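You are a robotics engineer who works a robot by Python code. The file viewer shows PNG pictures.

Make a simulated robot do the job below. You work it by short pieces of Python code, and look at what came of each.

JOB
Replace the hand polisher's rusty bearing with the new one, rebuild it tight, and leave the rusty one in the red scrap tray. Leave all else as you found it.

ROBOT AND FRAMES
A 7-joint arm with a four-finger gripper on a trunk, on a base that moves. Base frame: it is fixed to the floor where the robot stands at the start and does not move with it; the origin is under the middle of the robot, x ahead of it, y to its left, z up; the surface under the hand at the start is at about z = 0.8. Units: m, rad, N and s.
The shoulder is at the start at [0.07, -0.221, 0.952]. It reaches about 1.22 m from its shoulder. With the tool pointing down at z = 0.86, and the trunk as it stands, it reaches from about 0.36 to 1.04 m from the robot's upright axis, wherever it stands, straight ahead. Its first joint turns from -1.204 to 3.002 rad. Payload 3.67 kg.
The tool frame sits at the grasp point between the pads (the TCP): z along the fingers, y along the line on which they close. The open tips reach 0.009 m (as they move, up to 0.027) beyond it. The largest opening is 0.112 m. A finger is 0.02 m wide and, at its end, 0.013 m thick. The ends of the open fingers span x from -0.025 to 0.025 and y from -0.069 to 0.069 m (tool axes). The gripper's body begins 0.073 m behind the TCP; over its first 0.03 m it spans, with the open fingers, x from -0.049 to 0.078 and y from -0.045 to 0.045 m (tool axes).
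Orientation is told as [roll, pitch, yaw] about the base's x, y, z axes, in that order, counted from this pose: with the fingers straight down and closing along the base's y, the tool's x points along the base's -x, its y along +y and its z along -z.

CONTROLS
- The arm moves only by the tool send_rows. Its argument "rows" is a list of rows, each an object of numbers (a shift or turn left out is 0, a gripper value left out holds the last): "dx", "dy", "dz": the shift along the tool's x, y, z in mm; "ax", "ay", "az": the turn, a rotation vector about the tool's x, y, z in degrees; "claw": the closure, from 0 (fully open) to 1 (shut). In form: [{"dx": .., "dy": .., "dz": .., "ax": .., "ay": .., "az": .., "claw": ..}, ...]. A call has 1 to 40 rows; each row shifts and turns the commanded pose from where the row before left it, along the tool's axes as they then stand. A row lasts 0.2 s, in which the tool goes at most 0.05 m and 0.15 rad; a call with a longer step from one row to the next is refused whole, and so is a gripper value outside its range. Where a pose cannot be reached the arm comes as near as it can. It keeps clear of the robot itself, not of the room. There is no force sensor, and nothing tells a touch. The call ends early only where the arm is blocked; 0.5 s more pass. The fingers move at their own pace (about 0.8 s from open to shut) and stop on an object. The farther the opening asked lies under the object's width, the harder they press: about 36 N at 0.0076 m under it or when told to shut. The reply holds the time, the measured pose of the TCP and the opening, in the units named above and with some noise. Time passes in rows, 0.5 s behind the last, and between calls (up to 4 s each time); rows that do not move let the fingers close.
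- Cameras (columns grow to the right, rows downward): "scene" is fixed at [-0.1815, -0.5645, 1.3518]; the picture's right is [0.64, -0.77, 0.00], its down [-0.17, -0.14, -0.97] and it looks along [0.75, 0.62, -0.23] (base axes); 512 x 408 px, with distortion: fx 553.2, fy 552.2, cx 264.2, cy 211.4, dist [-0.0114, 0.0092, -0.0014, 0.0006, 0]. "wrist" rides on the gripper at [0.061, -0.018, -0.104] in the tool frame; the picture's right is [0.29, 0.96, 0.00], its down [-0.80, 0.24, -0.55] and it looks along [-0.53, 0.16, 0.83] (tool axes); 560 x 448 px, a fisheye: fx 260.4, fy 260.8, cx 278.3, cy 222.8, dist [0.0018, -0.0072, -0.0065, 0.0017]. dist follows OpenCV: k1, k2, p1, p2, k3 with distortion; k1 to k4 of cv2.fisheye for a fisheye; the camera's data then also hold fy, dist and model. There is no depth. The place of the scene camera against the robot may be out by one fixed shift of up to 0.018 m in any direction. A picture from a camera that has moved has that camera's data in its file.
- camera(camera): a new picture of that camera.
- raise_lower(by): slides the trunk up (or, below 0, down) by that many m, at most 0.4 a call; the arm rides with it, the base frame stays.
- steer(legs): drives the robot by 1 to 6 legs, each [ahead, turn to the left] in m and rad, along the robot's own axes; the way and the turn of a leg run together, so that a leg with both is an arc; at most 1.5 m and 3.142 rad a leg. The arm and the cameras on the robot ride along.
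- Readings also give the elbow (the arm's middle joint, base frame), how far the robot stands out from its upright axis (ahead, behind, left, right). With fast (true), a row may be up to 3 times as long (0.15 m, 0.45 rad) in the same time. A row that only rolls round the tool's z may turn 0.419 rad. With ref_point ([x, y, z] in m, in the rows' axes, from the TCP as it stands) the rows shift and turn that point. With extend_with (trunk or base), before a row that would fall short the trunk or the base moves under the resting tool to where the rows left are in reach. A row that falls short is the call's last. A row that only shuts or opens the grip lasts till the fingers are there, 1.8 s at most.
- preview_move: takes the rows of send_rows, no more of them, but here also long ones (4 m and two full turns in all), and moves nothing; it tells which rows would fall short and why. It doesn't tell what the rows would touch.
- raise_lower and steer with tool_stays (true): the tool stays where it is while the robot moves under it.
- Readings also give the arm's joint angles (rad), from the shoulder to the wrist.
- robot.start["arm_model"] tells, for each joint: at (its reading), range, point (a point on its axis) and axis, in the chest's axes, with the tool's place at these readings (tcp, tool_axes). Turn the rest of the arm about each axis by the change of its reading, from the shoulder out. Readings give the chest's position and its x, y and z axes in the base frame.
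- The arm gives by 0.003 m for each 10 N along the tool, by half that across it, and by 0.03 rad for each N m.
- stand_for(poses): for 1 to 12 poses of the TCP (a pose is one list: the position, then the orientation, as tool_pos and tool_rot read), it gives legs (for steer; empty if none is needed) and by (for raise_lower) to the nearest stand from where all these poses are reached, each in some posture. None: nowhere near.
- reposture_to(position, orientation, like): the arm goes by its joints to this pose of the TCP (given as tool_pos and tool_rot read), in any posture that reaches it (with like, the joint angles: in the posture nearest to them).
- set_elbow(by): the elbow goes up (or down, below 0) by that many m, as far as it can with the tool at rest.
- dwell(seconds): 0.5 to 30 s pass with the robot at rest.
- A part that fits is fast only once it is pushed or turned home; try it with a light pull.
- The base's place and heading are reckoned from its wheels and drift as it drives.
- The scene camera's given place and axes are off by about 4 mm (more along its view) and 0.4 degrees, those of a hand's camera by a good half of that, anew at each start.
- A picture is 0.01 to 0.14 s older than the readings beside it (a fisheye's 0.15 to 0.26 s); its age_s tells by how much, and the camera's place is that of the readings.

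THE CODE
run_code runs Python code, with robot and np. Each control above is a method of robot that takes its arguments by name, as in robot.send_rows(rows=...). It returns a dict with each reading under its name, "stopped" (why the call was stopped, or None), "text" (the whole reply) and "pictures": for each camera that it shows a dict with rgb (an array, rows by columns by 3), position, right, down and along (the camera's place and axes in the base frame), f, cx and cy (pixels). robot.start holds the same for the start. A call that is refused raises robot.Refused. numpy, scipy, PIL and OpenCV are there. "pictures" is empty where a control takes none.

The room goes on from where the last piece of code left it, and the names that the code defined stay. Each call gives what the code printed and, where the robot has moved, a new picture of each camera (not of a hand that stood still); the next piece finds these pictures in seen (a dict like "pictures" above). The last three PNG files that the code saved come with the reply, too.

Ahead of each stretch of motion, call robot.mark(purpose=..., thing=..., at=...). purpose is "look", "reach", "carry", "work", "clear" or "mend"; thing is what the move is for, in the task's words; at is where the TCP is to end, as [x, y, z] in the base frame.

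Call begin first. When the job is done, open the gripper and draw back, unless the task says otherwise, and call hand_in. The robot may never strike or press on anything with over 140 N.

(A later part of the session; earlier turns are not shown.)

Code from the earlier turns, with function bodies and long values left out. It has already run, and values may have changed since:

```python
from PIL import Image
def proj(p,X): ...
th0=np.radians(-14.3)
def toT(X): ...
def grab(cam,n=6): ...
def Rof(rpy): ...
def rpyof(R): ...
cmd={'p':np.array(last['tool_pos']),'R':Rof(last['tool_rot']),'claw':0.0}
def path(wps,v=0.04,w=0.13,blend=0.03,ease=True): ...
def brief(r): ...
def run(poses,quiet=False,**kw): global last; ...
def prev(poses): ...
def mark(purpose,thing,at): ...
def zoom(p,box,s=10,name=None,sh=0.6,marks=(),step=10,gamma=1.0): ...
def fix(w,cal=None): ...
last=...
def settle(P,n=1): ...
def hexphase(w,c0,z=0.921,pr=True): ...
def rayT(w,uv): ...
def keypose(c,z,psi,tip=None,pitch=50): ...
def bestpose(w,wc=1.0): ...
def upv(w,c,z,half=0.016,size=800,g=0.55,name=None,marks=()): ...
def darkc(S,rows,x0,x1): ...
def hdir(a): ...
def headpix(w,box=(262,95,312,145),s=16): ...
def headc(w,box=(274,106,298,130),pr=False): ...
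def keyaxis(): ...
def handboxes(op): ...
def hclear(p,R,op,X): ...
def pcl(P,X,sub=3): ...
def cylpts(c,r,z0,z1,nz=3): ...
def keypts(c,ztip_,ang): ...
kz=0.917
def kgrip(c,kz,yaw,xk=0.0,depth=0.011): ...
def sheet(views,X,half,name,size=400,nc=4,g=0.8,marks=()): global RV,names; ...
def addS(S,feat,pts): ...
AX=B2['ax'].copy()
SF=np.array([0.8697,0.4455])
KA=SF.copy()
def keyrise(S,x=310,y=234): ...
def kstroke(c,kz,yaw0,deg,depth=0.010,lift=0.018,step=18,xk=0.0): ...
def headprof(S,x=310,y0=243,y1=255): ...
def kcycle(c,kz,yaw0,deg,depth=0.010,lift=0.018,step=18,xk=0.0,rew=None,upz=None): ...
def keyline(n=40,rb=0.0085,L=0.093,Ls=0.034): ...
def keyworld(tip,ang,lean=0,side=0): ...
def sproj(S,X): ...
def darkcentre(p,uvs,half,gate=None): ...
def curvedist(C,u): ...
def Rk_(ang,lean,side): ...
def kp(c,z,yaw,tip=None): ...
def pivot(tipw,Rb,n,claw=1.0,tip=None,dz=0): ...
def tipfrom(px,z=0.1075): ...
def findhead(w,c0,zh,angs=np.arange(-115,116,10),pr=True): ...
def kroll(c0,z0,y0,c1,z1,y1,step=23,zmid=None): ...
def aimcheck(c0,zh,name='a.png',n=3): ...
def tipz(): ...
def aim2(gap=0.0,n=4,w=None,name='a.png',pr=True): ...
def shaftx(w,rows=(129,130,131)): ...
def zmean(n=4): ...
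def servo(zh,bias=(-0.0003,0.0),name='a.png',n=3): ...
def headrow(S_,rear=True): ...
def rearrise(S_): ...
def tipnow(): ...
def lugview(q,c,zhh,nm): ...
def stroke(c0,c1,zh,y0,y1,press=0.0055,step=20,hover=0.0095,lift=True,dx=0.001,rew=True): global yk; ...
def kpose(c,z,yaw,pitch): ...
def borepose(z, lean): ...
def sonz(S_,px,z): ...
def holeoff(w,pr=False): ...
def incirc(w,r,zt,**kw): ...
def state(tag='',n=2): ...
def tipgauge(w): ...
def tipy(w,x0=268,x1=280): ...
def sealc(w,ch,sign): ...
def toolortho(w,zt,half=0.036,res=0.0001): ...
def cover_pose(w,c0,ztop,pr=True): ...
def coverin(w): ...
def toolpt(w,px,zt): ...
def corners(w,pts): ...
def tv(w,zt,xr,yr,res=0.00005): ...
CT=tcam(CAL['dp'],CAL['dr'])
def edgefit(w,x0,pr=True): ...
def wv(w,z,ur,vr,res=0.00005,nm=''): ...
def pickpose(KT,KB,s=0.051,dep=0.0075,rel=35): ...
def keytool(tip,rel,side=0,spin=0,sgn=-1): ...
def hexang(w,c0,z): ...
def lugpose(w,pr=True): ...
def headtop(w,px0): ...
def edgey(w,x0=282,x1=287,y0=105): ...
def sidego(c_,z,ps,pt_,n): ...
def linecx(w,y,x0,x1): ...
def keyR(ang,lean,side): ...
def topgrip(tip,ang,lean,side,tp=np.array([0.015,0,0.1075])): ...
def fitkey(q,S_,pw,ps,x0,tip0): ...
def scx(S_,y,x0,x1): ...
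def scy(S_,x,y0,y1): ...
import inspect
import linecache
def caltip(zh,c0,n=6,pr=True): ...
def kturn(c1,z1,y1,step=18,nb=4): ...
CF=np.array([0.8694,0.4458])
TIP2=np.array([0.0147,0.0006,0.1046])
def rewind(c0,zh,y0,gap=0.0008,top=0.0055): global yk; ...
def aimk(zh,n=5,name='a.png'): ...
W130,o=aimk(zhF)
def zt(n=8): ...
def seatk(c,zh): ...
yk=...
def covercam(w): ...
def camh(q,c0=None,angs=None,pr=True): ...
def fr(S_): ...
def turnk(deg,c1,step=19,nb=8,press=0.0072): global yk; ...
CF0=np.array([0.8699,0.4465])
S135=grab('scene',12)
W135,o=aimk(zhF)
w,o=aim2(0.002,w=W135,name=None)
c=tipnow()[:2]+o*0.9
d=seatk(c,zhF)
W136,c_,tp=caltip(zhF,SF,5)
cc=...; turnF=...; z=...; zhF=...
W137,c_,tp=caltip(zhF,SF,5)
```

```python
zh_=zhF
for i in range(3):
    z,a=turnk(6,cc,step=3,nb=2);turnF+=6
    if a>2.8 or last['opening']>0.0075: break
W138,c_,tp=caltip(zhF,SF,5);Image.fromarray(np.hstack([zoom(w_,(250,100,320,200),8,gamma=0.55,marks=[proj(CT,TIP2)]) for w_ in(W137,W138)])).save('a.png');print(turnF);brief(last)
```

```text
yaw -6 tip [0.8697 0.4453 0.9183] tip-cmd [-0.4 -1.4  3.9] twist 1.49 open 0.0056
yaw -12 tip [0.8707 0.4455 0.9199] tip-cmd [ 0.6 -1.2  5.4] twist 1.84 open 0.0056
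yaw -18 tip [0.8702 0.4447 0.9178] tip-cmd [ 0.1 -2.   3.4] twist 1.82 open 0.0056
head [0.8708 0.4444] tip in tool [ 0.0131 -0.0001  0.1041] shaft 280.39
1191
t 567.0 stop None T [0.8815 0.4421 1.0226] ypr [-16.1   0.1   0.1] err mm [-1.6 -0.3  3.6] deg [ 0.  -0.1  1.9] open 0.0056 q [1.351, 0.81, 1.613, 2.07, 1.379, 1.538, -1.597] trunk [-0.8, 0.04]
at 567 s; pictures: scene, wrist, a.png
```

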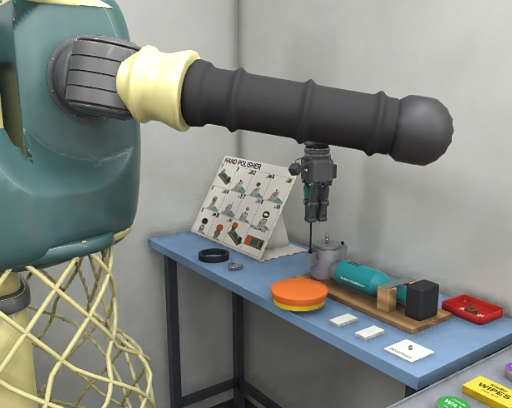

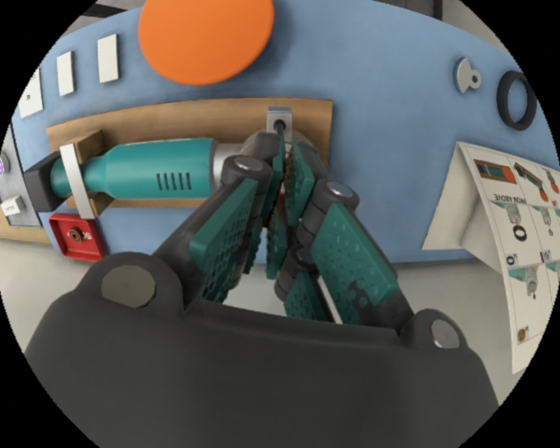

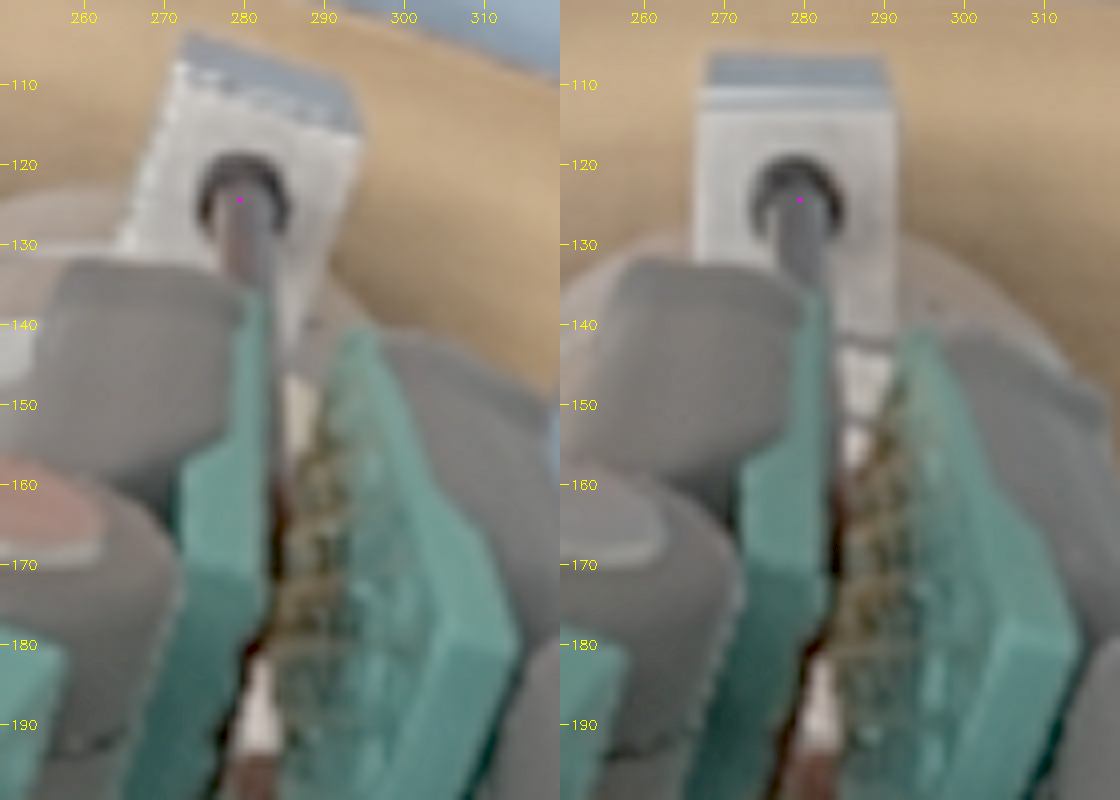

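```python
def yawof(R): 
    e=rpyof(R);return (np.degrees(e[2]-th0)+180)%360-180
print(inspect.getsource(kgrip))
for n in ('W51','W52','W53','W54','W59','W60','W61'):
    if n in globals(): q=fix(globals()[n]) if 'tR' not in globals()[n] else globals()[n];print(n,round(yawof(q['tR']),2),toT(q['tp']))
print(yawof(kgrip(KA,kz,-63,-0.015)[1]))
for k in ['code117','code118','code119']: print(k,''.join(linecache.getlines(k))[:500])
```

```text
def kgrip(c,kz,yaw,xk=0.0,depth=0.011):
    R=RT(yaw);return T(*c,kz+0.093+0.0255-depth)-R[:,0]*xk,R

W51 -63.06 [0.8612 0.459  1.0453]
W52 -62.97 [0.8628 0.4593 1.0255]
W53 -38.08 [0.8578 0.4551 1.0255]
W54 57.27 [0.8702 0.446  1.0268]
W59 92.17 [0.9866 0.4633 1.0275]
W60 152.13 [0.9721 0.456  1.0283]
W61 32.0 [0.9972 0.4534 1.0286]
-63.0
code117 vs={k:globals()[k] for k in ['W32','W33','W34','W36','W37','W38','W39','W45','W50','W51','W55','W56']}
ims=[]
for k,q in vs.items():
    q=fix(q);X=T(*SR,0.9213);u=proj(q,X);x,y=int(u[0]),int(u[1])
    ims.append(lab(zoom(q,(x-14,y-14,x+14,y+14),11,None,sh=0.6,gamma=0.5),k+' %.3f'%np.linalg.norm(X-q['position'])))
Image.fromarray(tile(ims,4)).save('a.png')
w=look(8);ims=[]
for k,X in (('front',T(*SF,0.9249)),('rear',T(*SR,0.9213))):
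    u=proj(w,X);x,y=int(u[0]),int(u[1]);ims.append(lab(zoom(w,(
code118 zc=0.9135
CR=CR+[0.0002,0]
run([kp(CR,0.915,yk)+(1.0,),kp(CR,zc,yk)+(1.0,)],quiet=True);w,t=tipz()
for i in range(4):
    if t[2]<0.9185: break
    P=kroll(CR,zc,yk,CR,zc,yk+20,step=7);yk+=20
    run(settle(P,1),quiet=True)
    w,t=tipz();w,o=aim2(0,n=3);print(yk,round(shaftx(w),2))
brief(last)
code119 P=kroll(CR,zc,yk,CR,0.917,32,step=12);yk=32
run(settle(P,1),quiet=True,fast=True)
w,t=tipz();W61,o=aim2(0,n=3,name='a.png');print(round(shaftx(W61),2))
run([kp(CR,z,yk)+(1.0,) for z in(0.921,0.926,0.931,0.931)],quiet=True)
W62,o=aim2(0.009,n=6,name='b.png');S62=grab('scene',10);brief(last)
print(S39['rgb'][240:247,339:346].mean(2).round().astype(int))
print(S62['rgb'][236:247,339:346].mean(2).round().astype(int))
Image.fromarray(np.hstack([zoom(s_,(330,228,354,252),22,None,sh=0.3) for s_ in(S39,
at 567 s; pictures: none, as the robot has not moved
```

```python
for i in range(4):
    z,a=turnk(6,cc,step=3,nb=2);turnF+=6;print('   2nd reading',round(yawof(Rof(last['tool_rot']))-yk,2))
    if a>2.7 or a<1.0 or last['opening']>0.0075: break
W139,c_,tp=caltip(zhF,SF,5);Image.fromarray(np.hstack([zoom(w_,(250,100,320,200),8,gamma=0.55,marks=[proj(CT,TIP2)]) for w_ in(W138,W139)])).save('a.png');print(turnF);brief(last)
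```

```text
yaw -24 tip [0.8691 0.4443 0.9188] tip-cmd [-1.  -2.4  4.4] twist 1.82 open 0.0056
   2nd reading 1.92
yaw -30 tip [0.8675 0.445  0.9198] tip-cmd [-2.7 -1.7  5.3] twist 2.02 open 0.0056
   2nd reading 2.02
yaw -36 tip [0.8691 0.4465 0.9187] tip-cmd [-1.  -0.2  4.3] twist 1.92 open 0.0056
   2nd reading 1.77
yaw -42 tip [0.8693 0.4453 0.9193] tip-cmd [-0.8 -1.4  4.9] twist 2.08 open 0.0059
   2nd reading 1.93
head [0.8703 0.4451] tip in tool [0.0127 0.0005 0.1055] shaft 280.2
1215
t 570.4 stop None T [0.8782 0.4376 1.0237] ypr [-40.1   0.1  -0.4] err mm [-2.1  0.   4.7] deg [-0.4  0.2  1.9] open 0.0059 q [1.326, 0.815, 1.632, 2.07, 1.37, 1.555, -1.189] trunk [-0.8, 0.04]
at 570 s; pictures: scene, wrist, a.png
```

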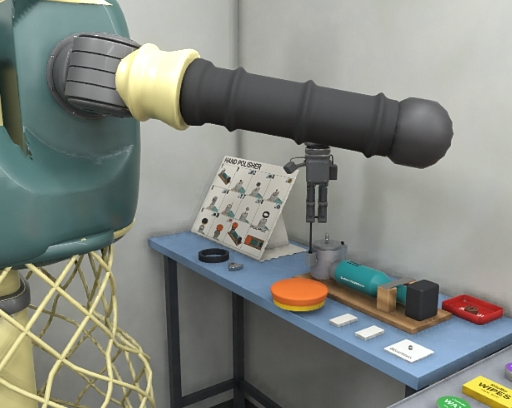

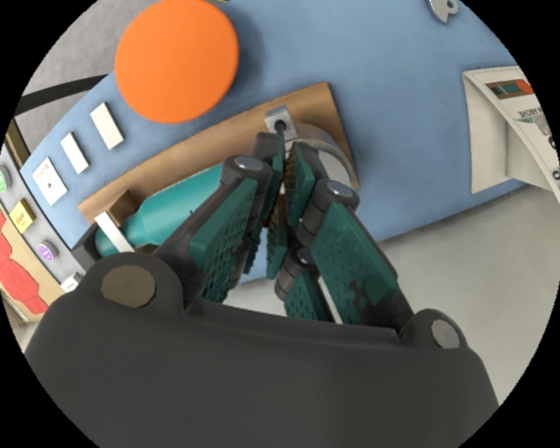

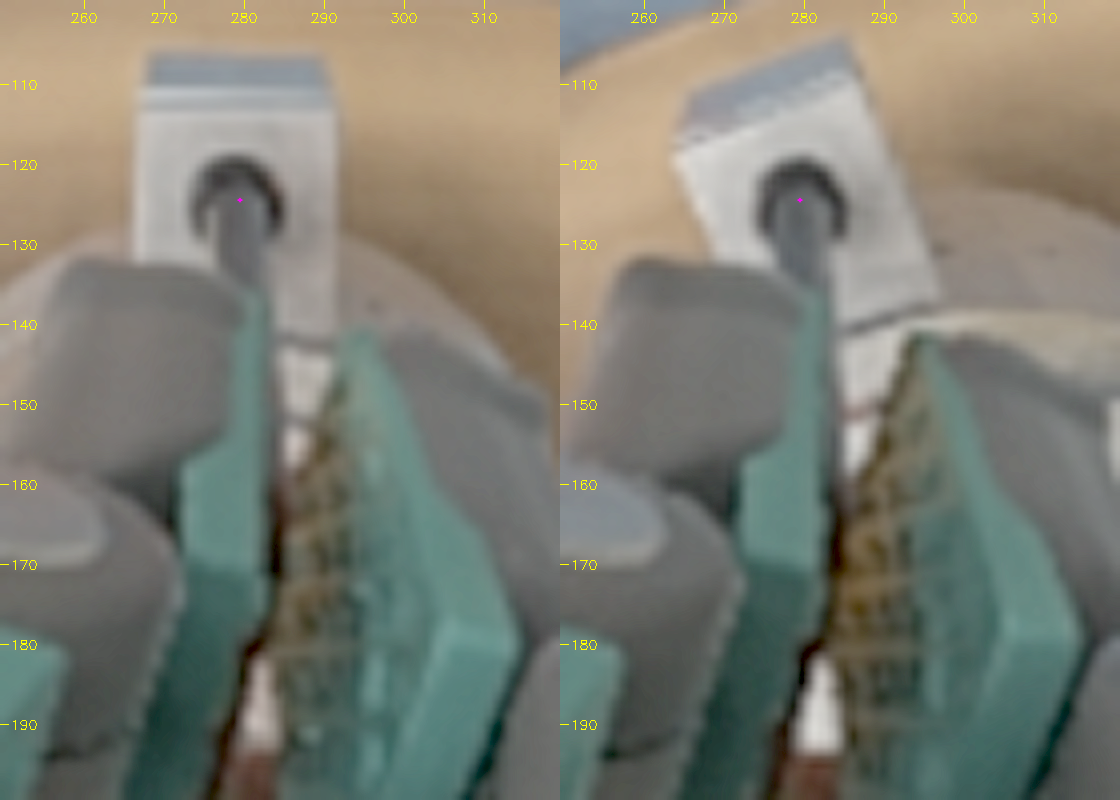

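```python
z,a=turnk(-4,cc,step=3,nb=2);print('   2nd reading',round(yawof(Rof(last['tool_rot']))-yk,2))
S140=grab('scene',12);headrow(S140,False)
print(robot.start['text'][:1500])
```

```text
yaw -38 tip [0.869  0.4456 0.9196] tip-cmd [-1.1 -1.1  5.1] twist 0.26 open 0.005
   2nd reading 0.05
[[ 89  94  63  34  56  95  97]
 [ 77  85  61  34  57  92  82]
 [ 88  83  61  34  55  87  79]
 [104 104  66  34  48  83  78]
 [107 112  64  33  46  70  72]
 [118 109  59  34  50  65  65]
 [131  87  40  39  46  59  64]
 [ 99  61  22  31  29  60  73]
 [ 84  57  21  15  21  64  81]
 [110  92  60  53  61  90 104]]
time_s: 0.0
tool_pos: [0.5786, -0.2639, 1.1023]
tool_rot: [0.0, -0.003, 0.001]
opening: 0.1121
joint angles: [2.96, 0.667, 0.522, 1.929, -0.674, -1.435, 0.628]
elbow: [0.1755, -0.528, 1.3591]
trunk travel left (down, up): [-0.4, 0.44]
robot x, y, heading: [-0.0029, 0.0004, -0.003]
stands out: [0.636, 0.28, 0.3, 0.626]
chest position: [-0.0004, -0.0013, 0.9524]
chest axes: [[1.0, 0.0, -0.0001], [0.0, 1.0, 0.0005], [0.0001, -0.0005, 1.0]]
at 571 s; pictures: scene, wrist
```

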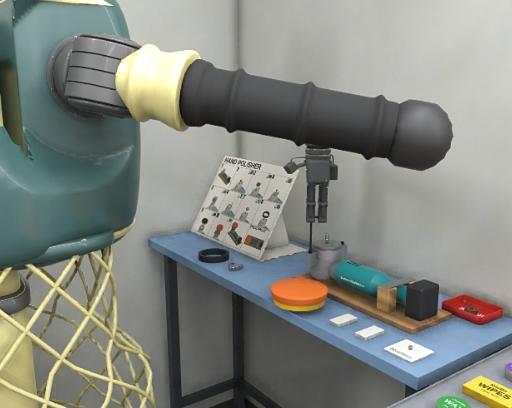

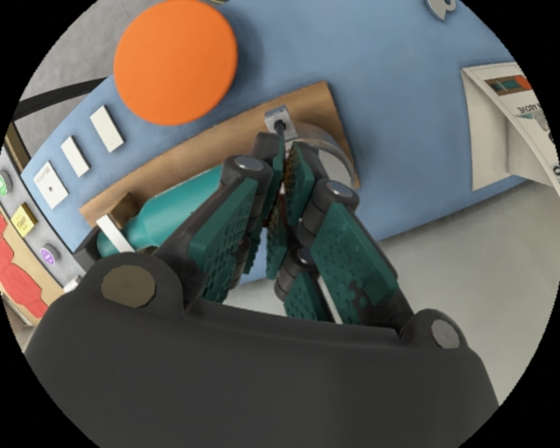

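```python
cc=cc+[0.0,-0.0004]
for i in range(5):
    deg=14 if i==0 else 11
    z,a=turnk(deg,cc,step=4,nb=2);turnF+=deg-(4 if i==0 else 0);a2=yawof(Rof(last['tool_rot']))-yk;print('   2nd reading',round(a2,2),turnF)
    if (a+a2)/2>2.7 or (a+a2)/2<1.0 or last['opening']>0.0072: break
W141,c_,tp=caltip(zhF,SF,5);Image.fromarray(np.hstack([zoom(w_,(250,100,320,200),8,gamma=0.55,marks=[proj(CT,TIP2)]) for w_ in(W139,W141)])).save('a.png');print(turnF);brief(last)
S141=grab('scene',12);headrow(S141,False)
```

```text
yaw -52 tip [0.8702 0.4463 0.9179] tip-cmd [0.1 0.  3.5] twist 2.26 open 0.0067
   2nd reading 2.13 1225
yaw -63 tip [0.8688 0.4449 0.9199] tip-cmd [-1.3 -1.4  5.5] twist 2.4 open 0.0075
   2nd reading 2.19 1236
head [0.8696 0.4439] tip in tool [0.0124 0.0002 0.1062] shaft 279.82
1236
t 573.4 stop None T [0.8764 0.4359 1.0239] ypr [-60.8  -0.1  -0.5] err mm [0.1 1.8 4.9] deg [-0.2  0.4  2.2] open 0.0075 q [1.311, 0.824, 1.656, 2.079, 1.37, 1.567, -0.833] trunk [-0.8, 0.04]
[[ 88  93  66  30  55  94  96]
 [ 76  84  61  30  54  91  80]
 [ 88  81  56  29  55  89  78]
 [105 103  67  30  51  87  76]
 [107 111  68  29  46  69  72]
 [118 109  65  31  46  65  64]
 [133  88  38  36  41  57  62]
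 [100  62  21  30  28  57  70]
 [ 80  55  20  15  20  62  75]
 [112  89  58  54  61  90 105]]
at 573 s; pictures: scene, wrist, a.png
```

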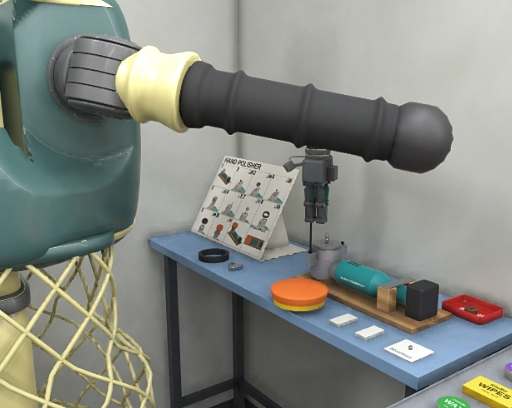

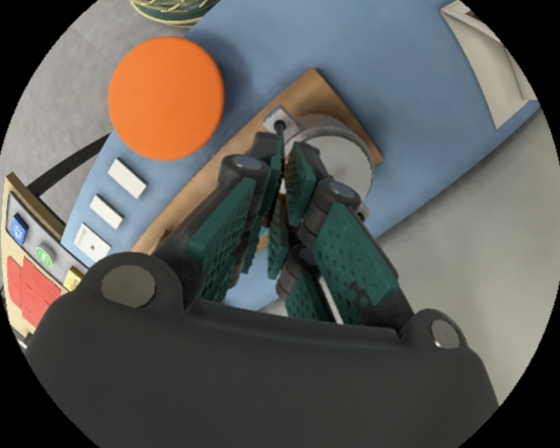

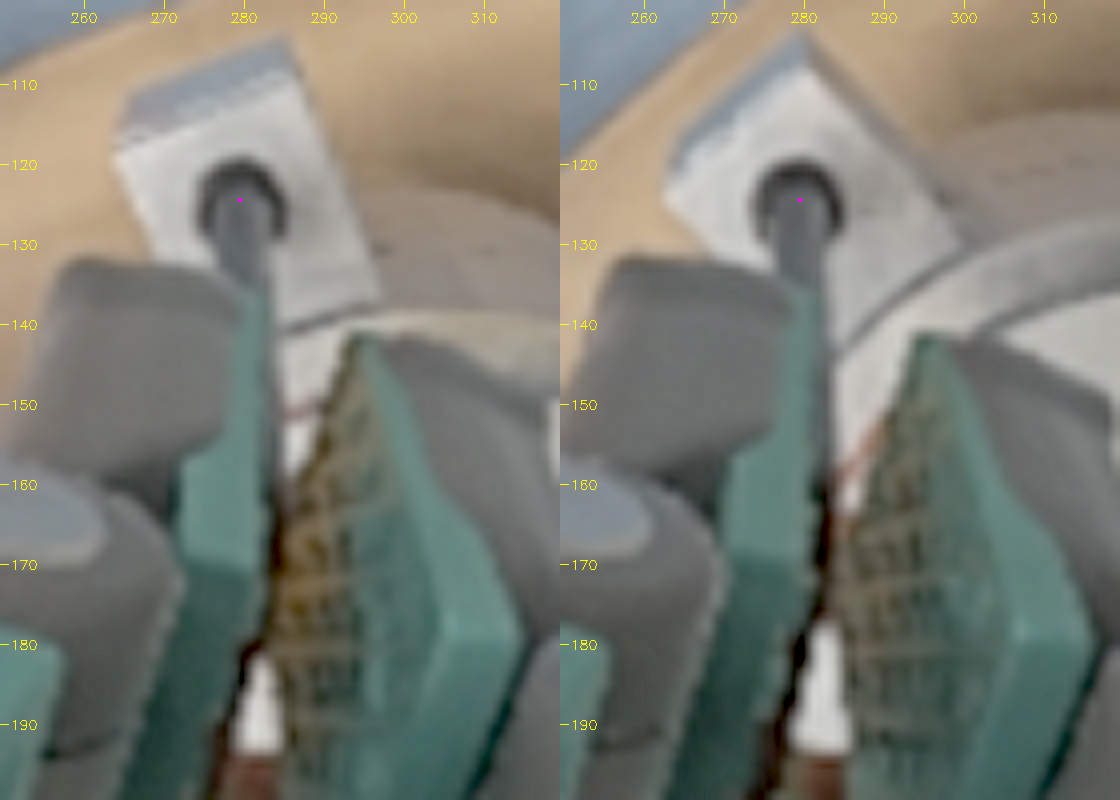

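```python
cc=cc+[0.0,0.0006]
z,a=turnk(-8,cc,step=4,nb=2,press=0.006);ykF=yk
W142,c_,tp=caltip(0.9213,SF,5);TIP2[:2]=tp[:2]
zhR=0.9249;CR0=np.array([0.9835,0.4470])
t=tipnow()
P=[kp(t[:2],z_,yk)+(1.0,) for z_ in(0.919,0.924)]
wp=[kp((0.872,0.4435),0.934,yk+3),kp((0.905,0.424),0.943,-25),kp((0.95,0.424),0.943,10),kp((0.981,0.4455),0.934,37),kp(CR0,zhR+0.001,40)]
sv=dict(cmd);cmd['p'],cmd['R']=P[-1][0],P[-1][1]
P+=path([w_+(1.0,) for w_ in wp[:-1]]+[wp[-1]+(1.0,0.006)],v=0.02,w=0.14,blend=0.012);cmd.update(sv)
tp_=np.array([toT(p+R@TIP2) for p,R,_ in P]);print(np.round(tp_,3),np.hypot(*(tp_[:,:2]-AX).T).min())
r=prev(P)
if 'every row' in r['text'] and abs(a)<0.8:
    mark('reach','rear screw',wp[-1][0]);run(settle(P,1));yk=40
    W143,o=aimk(zhR);print(W143['rgb'][113:128,279:282].mean((1,2)).round().astype(int))
    S143=grab('scene',12);headrow(S143,False);print(rearrise(S143))
```

```text
yaw -55 tip [0.8692 0.446  0.9204] tip-cmd [-1.  -0.9  4.7] twist 0.28 open 0.0053
head [0.8706 0.4454] tip in tool [0.0123 0.0008 0.107 ] shaft 280.52
[[0.872 0.446 0.919]
 [0.872 0.446 0.924]
 [0.873 0.444 0.932]
 [0.88  0.439 0.936]
 [0.89  0.433 0.939]
 [0.899 0.428 0.941]
 [0.908 0.425 0.943]
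 [0.917 0.424 0.943]
 [0.927 0.424 0.943]
 [0.937 0.424 0.943]
 [0.946 0.425 0.943]
 [0.955 0.428 0.941]
 [0.964 0.434 0.939]
 [0.973 0.44  0.936]
 [0.981 0.445 0.933]
 [0.983 0.447 0.929]
 [0.983 0.447 0.926]] 0.021457287884842278
every row is in reach
t 578.1 stop None T [0.9927 0.4524 1.0328] ypr [40.   0.1  0.2] err mm [-0.7 -1.9  2.3] deg [ 0.2  0.1 -0. ] open 0.0053 q [1.398, 0.693, 1.604, 1.785, 1.426, 1.524, -2.744] trunk [-0.8, 0.04]
gap 3.2 head-tip uv [-0.02  1.26] tool [-0.8   0.97] tip-cmd [-0.3 -1.4  2.2] shaft 281.48
[119 121 118 115 111 110 106  71  56  56  53  52  52  51  51]
[[ 90  90  92  99 102 100 101]
 [ 79  82  88 106 102  95  85]
 [ 89  80  83 103 103  95  82]
 [103 103 101  98  96  97  88]
 [108 113 108  97  90  82  85]
 [120 112  98  92  86  81  75]
 [136  91  41  58  52  66  67]
 [101  62  22  36  28  58  70]
 [ 81  56  22  19  24  65  75]
 [113  96  76  75  84 100 107]]
12.95
at 578 s; pictures: scene, wrist, a.png
```

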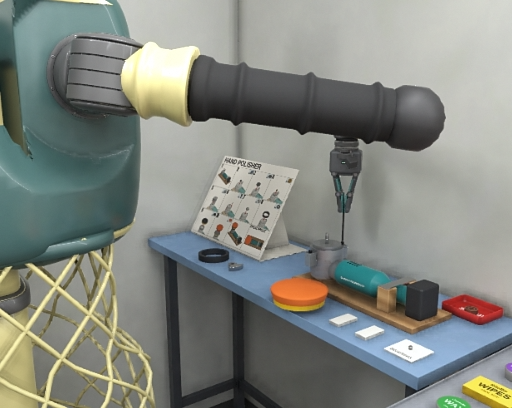

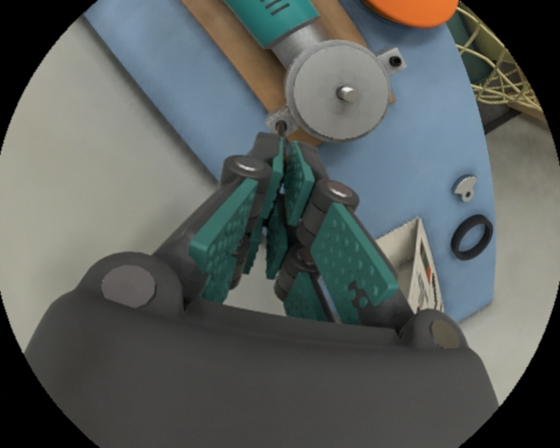

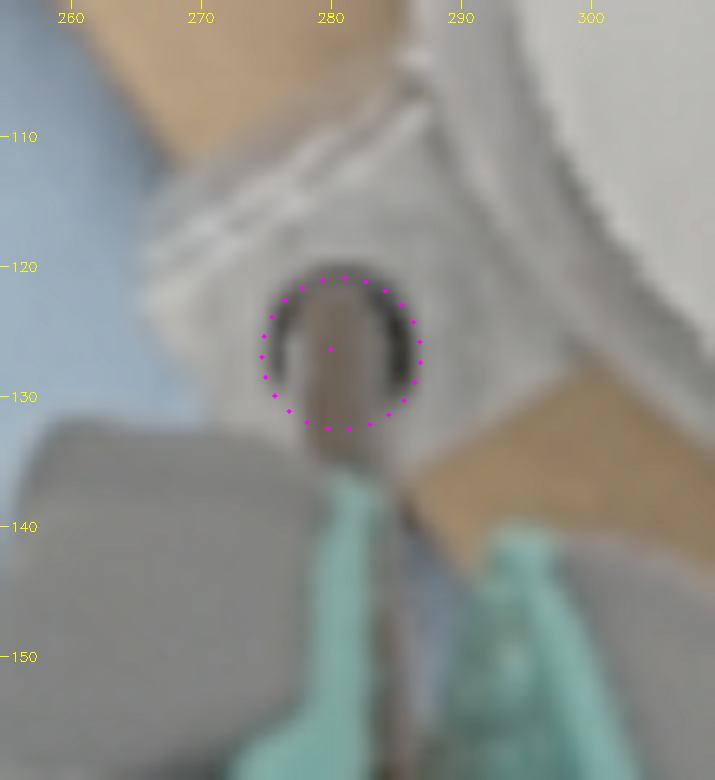

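```python
TIP2[2]=0.1052;TIP2[0]=0.0126
w,o=aim2(0.003,w=W143,name=None)
c=tipnow()[:2]+o*0.95
run([kp(c,zhR-0.0004,yk)+(1.0,),kp(c,zhR-0.0018,yk)+(1.0,)],quiet=True)
W144,o=aimk(zhR,n=8);print(c,W144['rgb'][113:128,279:282].mean((1,2)).round().astype(int))
Image.fromarray(np.hstack([zoom(w_,(268,110,294,140),18,gamma=0.5,step=5,sh=0.5) for w_ in(W130,W135,W143,W144)])).save('b.png')
```

```text
tip [0.983  0.4454 0.9275] offset uv mm [0.25 1.53] tool xy [-1.18  1.01]
gap 1.4 head-tip uv [0.57 0.26] tool [-0.6  -0.17] tip-cmd [-0.2 -1.   3.3] shaft 281.13
[0.9835 0.4483] [122 115 110 105 104  98  66  48  42  46  51  53  52  51  51]
at 579 s; pictures: scene, wrist, a.png, b.png
```

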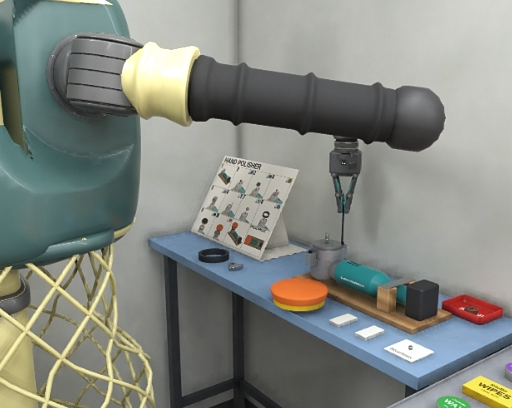

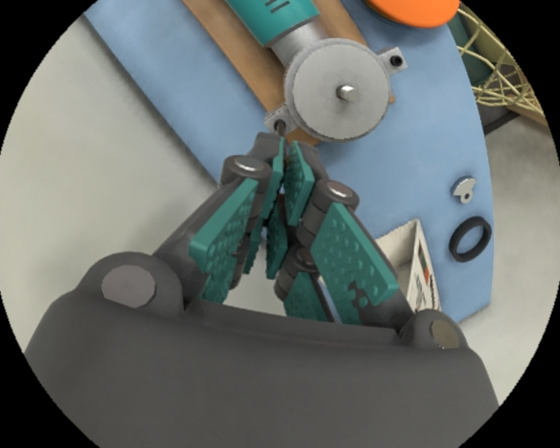

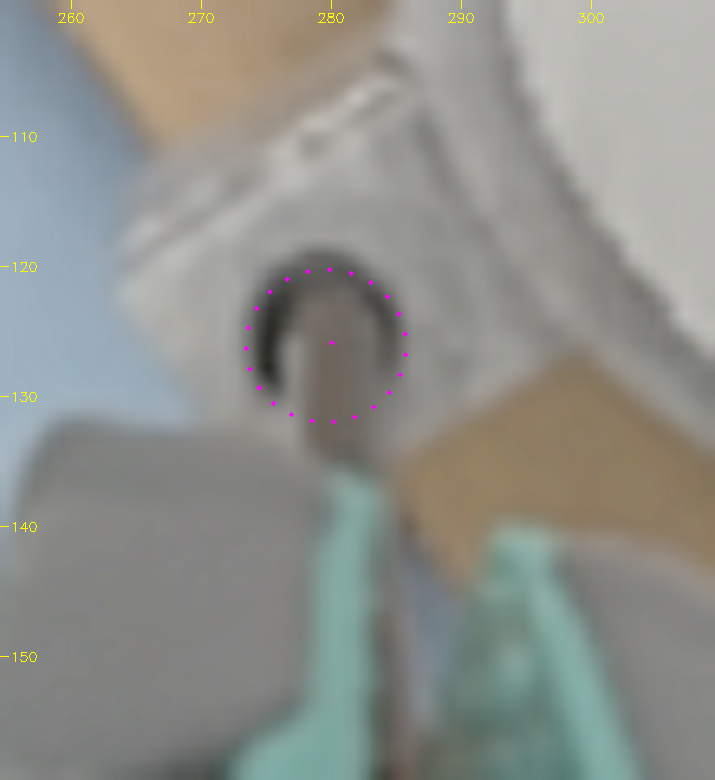

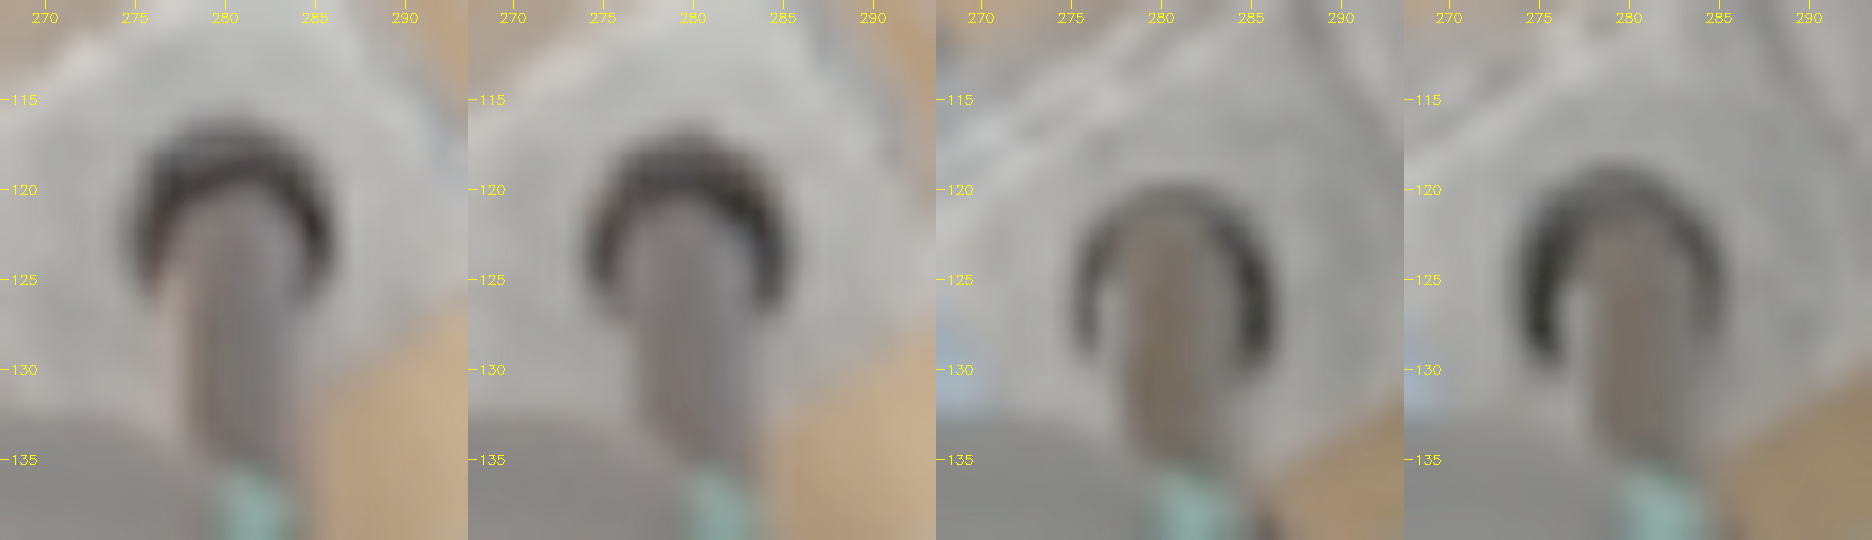

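```python
TIP2[1]=0.0011
t=tipnow();c=t[:2]+toT(cmd['R']@np.array([-0.00055,-0.00045,0]))[:2];CR0=c.copy();print(c)
mark('work','rear screw',kp(c,zhR-0.008,-262)[0])
run([kp(c,zhR+d,yk)+(1.0,) for d in(-0.0022,-0.004,-0.006)],quiet=True)
z,a=zt(2);print('depth',round((zhR-z[2])*1000,1));W145,o=aim2(0,n=6)
h0=camh(W145)
```

```text
[0.984  0.4485]
yaw 40 tip [0.9852 0.4478 0.9242] tip-cmd [ 1.2 -0.7  5.3] twist 0.34 open 0.0053
depth 0.7
tip [0.9852 0.4478 0.9242] offset uv mm [-0.35 -0.57] tool xy [ 0.64 -0.21]
tip z by picture 0.9273 centre [0.9274 0.4487]
at 580 s; pictures: scene, wrist, a.png
```

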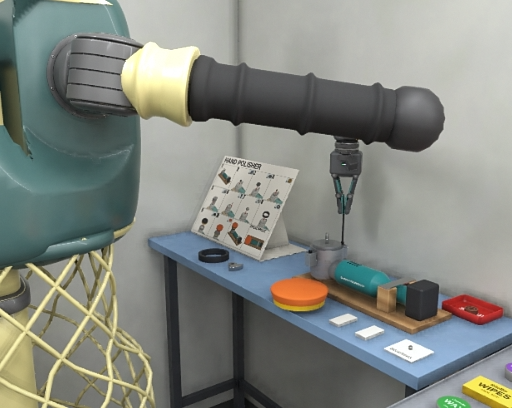

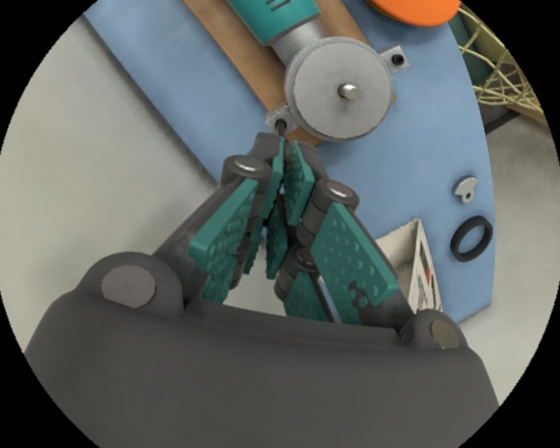

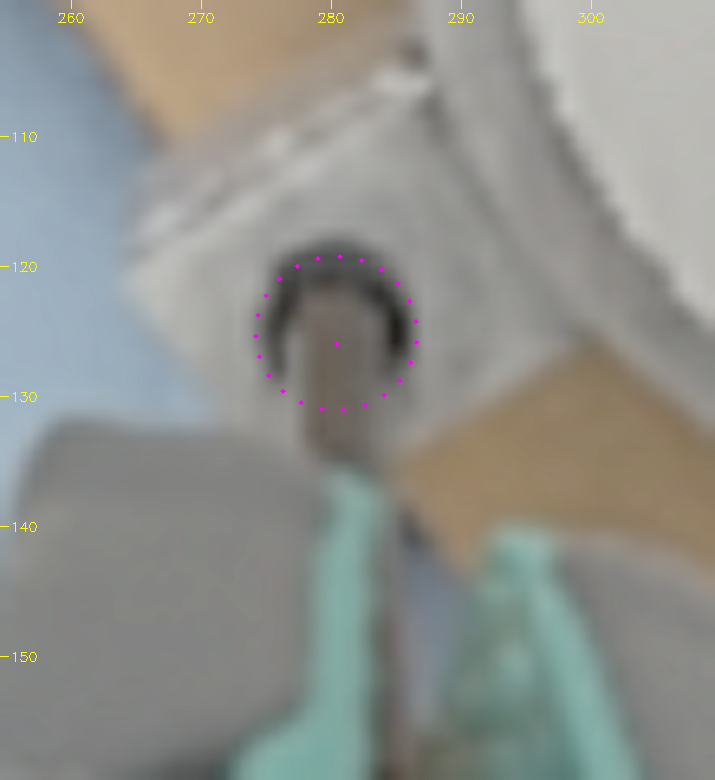

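```python
zh_=zhR;CRm=np.array([0.9835,0.4472]);turnR=0
z,a=turnk(66,(c+CRm)/2,step=6,nb=10,press=0.0068)
W146,o=aim2(0,n=6);camh(W146,angs=None)
```

```text
yaw -26 tip [0.9838 0.4477 0.9241] tip-cmd [ 0.1 -0.1  6.2] twist 0.34 open 0.0053
tip [0.9838 0.4477 0.9241] offset uv mm [-0.72 -0.37] tool xy [ 0.49 -0.65]
tip z by picture 0.9183 centre [0.9259 0.4465]
at 582 s; pictures: scene, wrist, a.png
```

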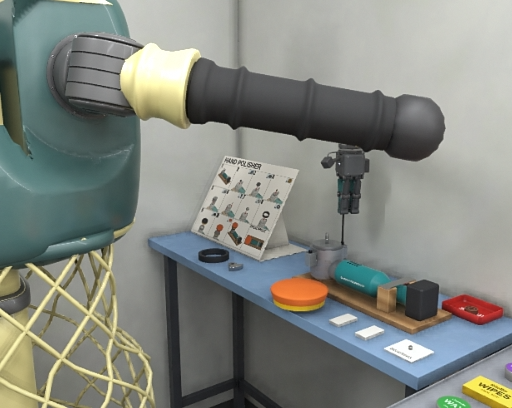

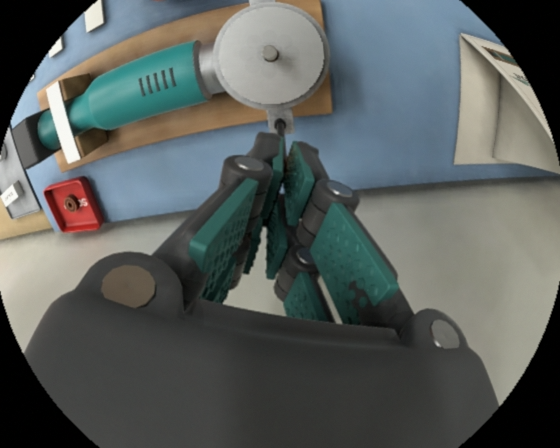

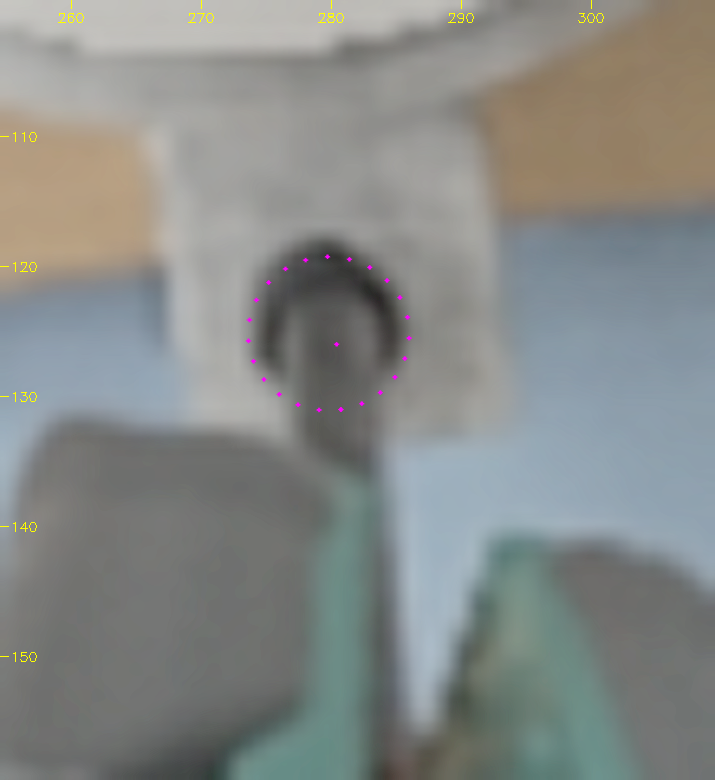

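```python
zh_=zhR-66/360*0.001
z,a=turnk(236,CRm+[-0.0003,-0.0004],step=19,nb=6,press=0.0075)
W147,o=aim2(0,n=6);camh(W147);print(toT(np.array(last['tool_pos'])+Rof(last['tool_rot'])@TIP2));S147=grab('scene',10);headrow(S147)
```

```text
yaw -262 tip [0.9828 0.4479 0.9198] tip-cmd [-0.4  1.1  3.2] twist 0.13 open 0.0053
tip [0.9828 0.4479 0.9198] offset uv mm [0.63 0.9 ] tool xy [-0.8  -0.75]
tip z by picture 0.9226 centre [0.9248 0.4475]
[0.982  0.4475 0.9201]
[[123 127 107  27  79 131 129]
 [123 127 107  28  82 134 130]
 [124 130 104  28  84 133 129]
 [123 130  92  31  91 133 128]
 [117 124  71  31  89 130 129]
 [108 106  33  27  55 114 129]
 [108 115  58  15  42 114 130]
 [108 113  72  23  33  80 109]
 [104 103  85  66  68  88  89]
 [ 95  93  81  78  91 103 103]]
at 586 s; pictures: scene, wrist, a.png
```

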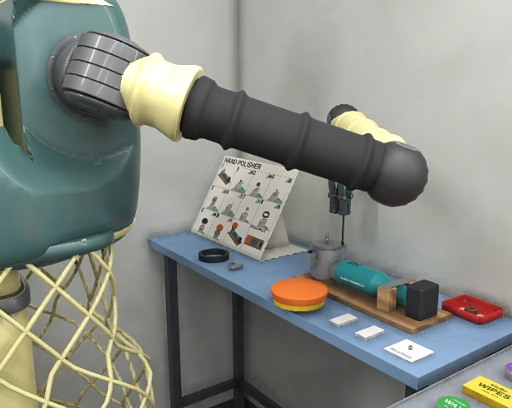

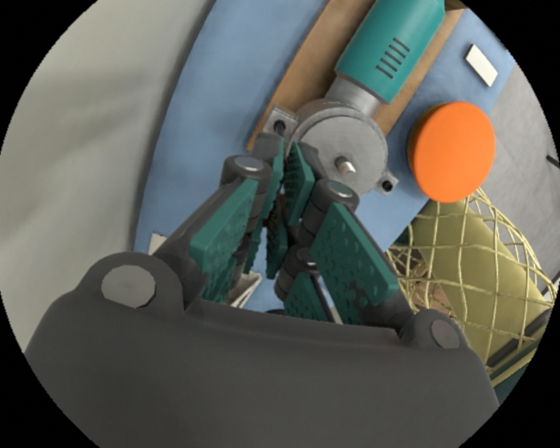

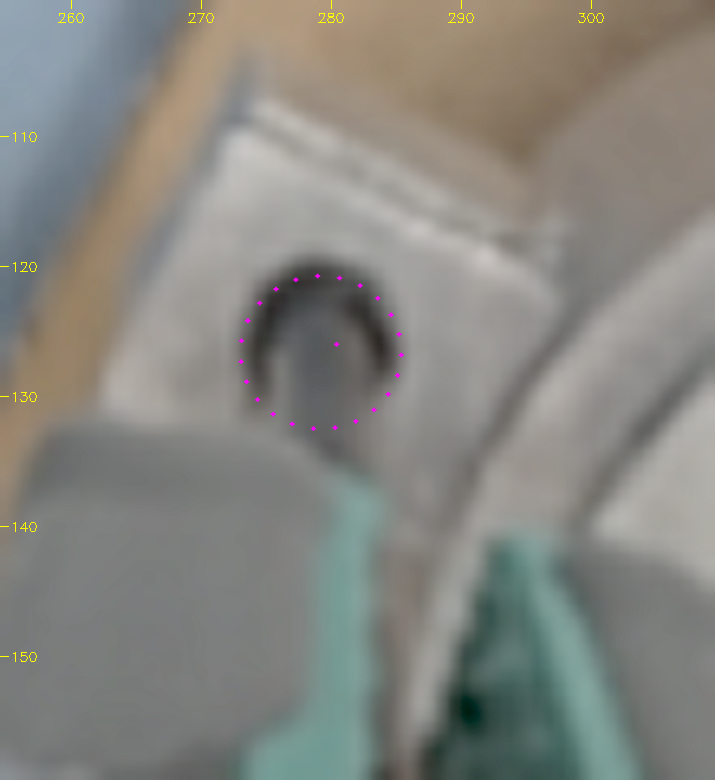

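```python
turnR=280;zhR=0.9249-turnR/360*0.001
w,c_,tp=caltip(zhR,(0.9835,0.447),5);TIP2[:2]=(TIP2[:2]+tp[:2])/2
CR0=np.array([0.9836,0.4481])
rewind(CR0,zhR,40,gap=0.0)
S148=grab('scene',12);headrow(S148)
W148,o=aimk(zhR,n=6);camh(W148);print(TIP2,W148['rgb'][113:128,279:282].mean((1,2)).round().astype(int))
```

```text
head [0.9839 0.4479] tip in tool [ 0.0128 -0.      0.1042] shaft 280.33
[[127 131 109  30  82 134 133]
 [127 131 109  30  85 136 132]
 [127 130 109  29  84 134 131]
 [128 131 108  32  88 134 131]
 [118 124  92  50  93 132 131]
 [107 102  44  56  57 115 131]
 [107 110  54  19  42 115 132]
 [106 109  68  24  33  79 110]
 [104 103  83  66  68  84  88]
 [ 96  94  77  72  89 105 104]]
gap 2.2 head-tip uv [0.13 0.01] tool [-0.11 -0.07] tip-cmd [ 0.6 -1.3  2.2] shaft 280.65
tip z by picture 0.9297 centre [0.9269 0.4484]
[0.0127 0.0005 0.1052] [119 112 107 103  99  86  52  40  31  26  38  50  52  52  52]
at 589 s; pictures: scene, wrist, a.png
```

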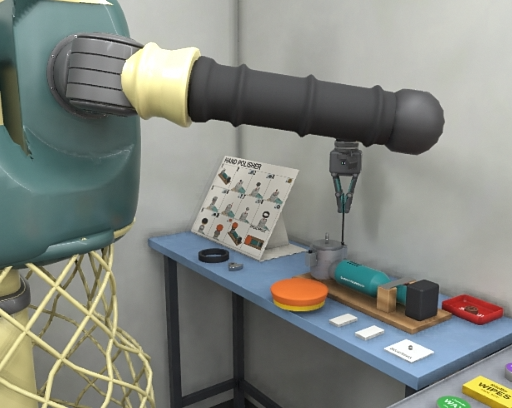

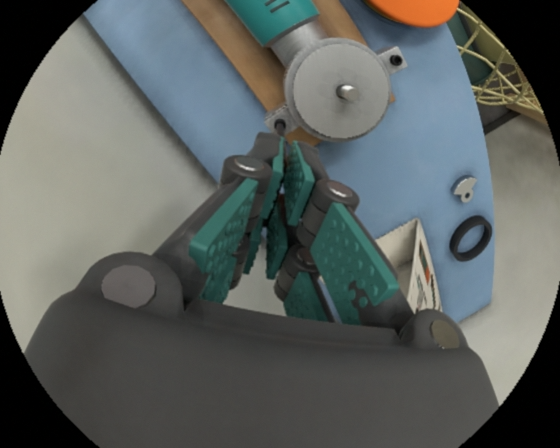

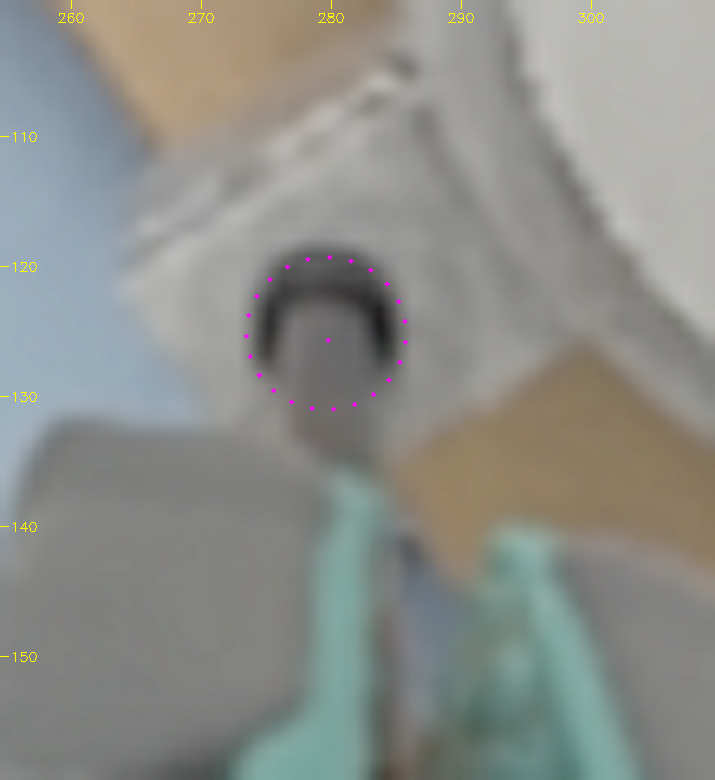

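```python
def rstroke(o):
    global turnR,zhR,zh_,CR0,TIP2
    c=tipnow()[:2]+o*0.9;d=seatk(c,zhR);CR0=(CR0+c)/2;zh_=zhR
    z,a=turnk(302,CRm+[-0.0001,-0.0004],step=19,nb=8,press=0.0075);turnR+=300;zhR=0.9249-turnR/360*0.001
    print('depth at end',round((zhR-z[2])*1000,1))
    w,c_,tp=caltip(zhR,(0.9835,0.447),5);TIP2[:2]=(TIP2[:2]+tp[:2])/2
    rewind(CR0,zhR,40,gap=0.0)
    S_=grab('scene',12);headrow(S_)
    w,o=aimk(zhR,n=6);camh(w);print(turnR,TIP2,w['rgb'][113:128,279:282].mean((1,2)).round().astype(int));return w,o,S_
TIP2[0]=0.0124
W149,o,S149=rstroke(np.array([-0.0001,-0.00015]))
```

```text
yaw 40 tip [0.9844 0.4467 0.9216] tip-cmd [ 0.7 -1.4  5.5] twist 0.22 open 0.0053
depth 2.5
yaw -262 tip [0.9834 0.4477 0.9197] tip-cmd [0.  0.9 3.9] twist -0.04 open 0.0053
depth at end 3.6
head [0.984  0.4478] tip in tool [ 0.0124 -0.0001  0.1049] shaft 280.04
[[126 129 111  28  77 131 133]
 [126 129 109  29  80 134 133]
 [126 129 109  29  81 134 132]
 [127 131 109  29  83 135 132]
 [118 132 102  28  85 137 132]
 [106 106  45  22  60 121 132]
 [107 112  61  16  43 116 134]
 [107 109  61  22  33  86 116]
 [104 104  82  67  75  88  91]
 [ 96  94  79  75  91 104 102]]
gap 2.5 head-tip uv [0.09 0.15] tool [-0.17  0.05] tip-cmd [ 0.8 -1.6  3. ] shaft 280.96
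tip z by picture 0.9278 centre [0.9269 0.4479]
580 [0.0124 0.0002 0.1052] [120 113 108 105 103  90  54  45  37  24  28  42  47  46  44]
at 598 s; pictures: scene, wrist, a.png
```

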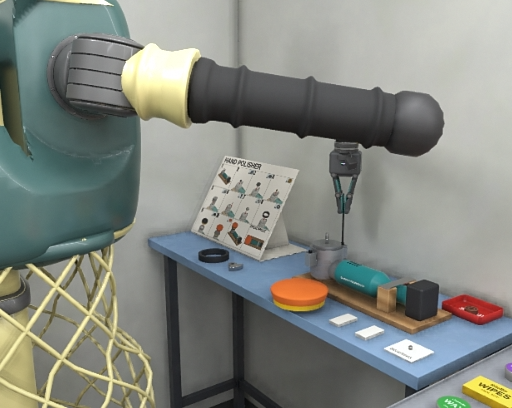

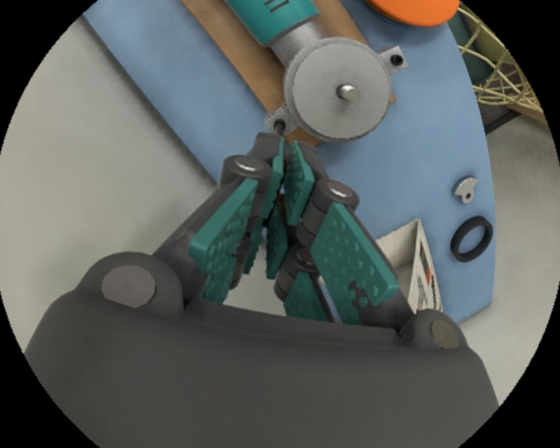

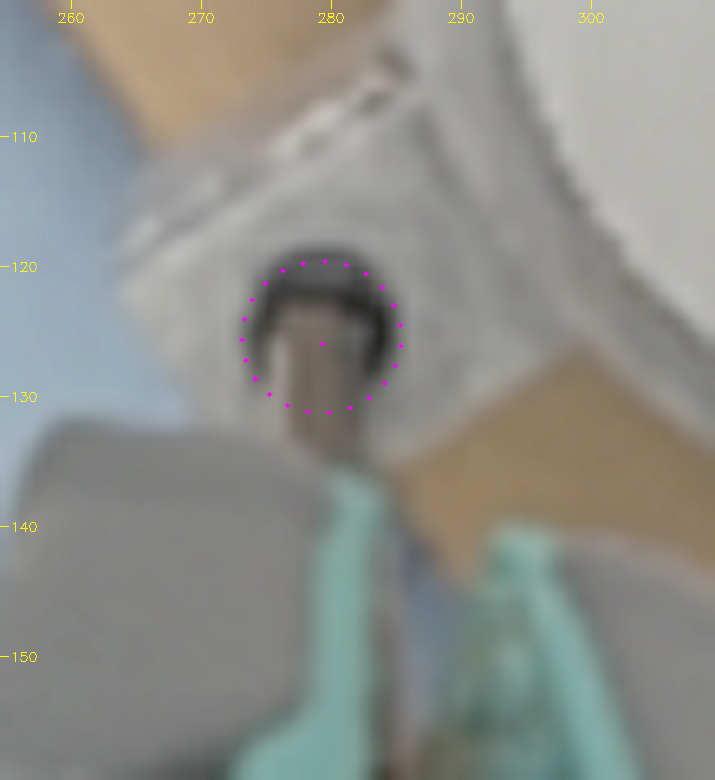

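```python
TIP2[0]=0.0119
W150,o,S150=rstroke(np.array([-0.00025,-0.0001]))
```

```text
yaw 40 tip [0.9841 0.4482 0.9197] tip-cmd [ 0.3 -0.2  4.4] twist 0.16 open 0.0053
depth 3.6
yaw -262 tip [0.9841 0.4467 0.9192] tip-cmd [ 0.7 -0.1  4.2] twist -0.1 open 0.0053
depth at end 3.3
head [0.9844 0.4472] tip in tool [ 0.0115 -0.0001  0.1052] shaft 279.58
[[126 130 109  29  80 135 133]
 [127 130 109  29  82 135 133]
 [126 130 109  29  85 137 133]
 [126 131 110  29  85 137 132]
 [118 133 109  31  85 137 132]
 [108 118  47  20  72 127 133]
 [108 113  46  16  46 118 134]
 [107 111  59  23  28  84 115]
 [105 104  80  64  61  78  88]
 [ 97  95  76  72  87 105 104]]
gap 1.5 head-tip uv [0.59 0.96] tool [-1.07  0.35] tip-cmd [-1.5 -1.3  1.6] shaft 281.38
tip z by picture 0.928 centre [0.9252 0.4494]
880 [0.0117 0.0001 0.1052] [119 122 116 111 107 104 103  83  55  37  31  30  38  44  45]
at 607 s; pictures: scene, wrist, a.png
```

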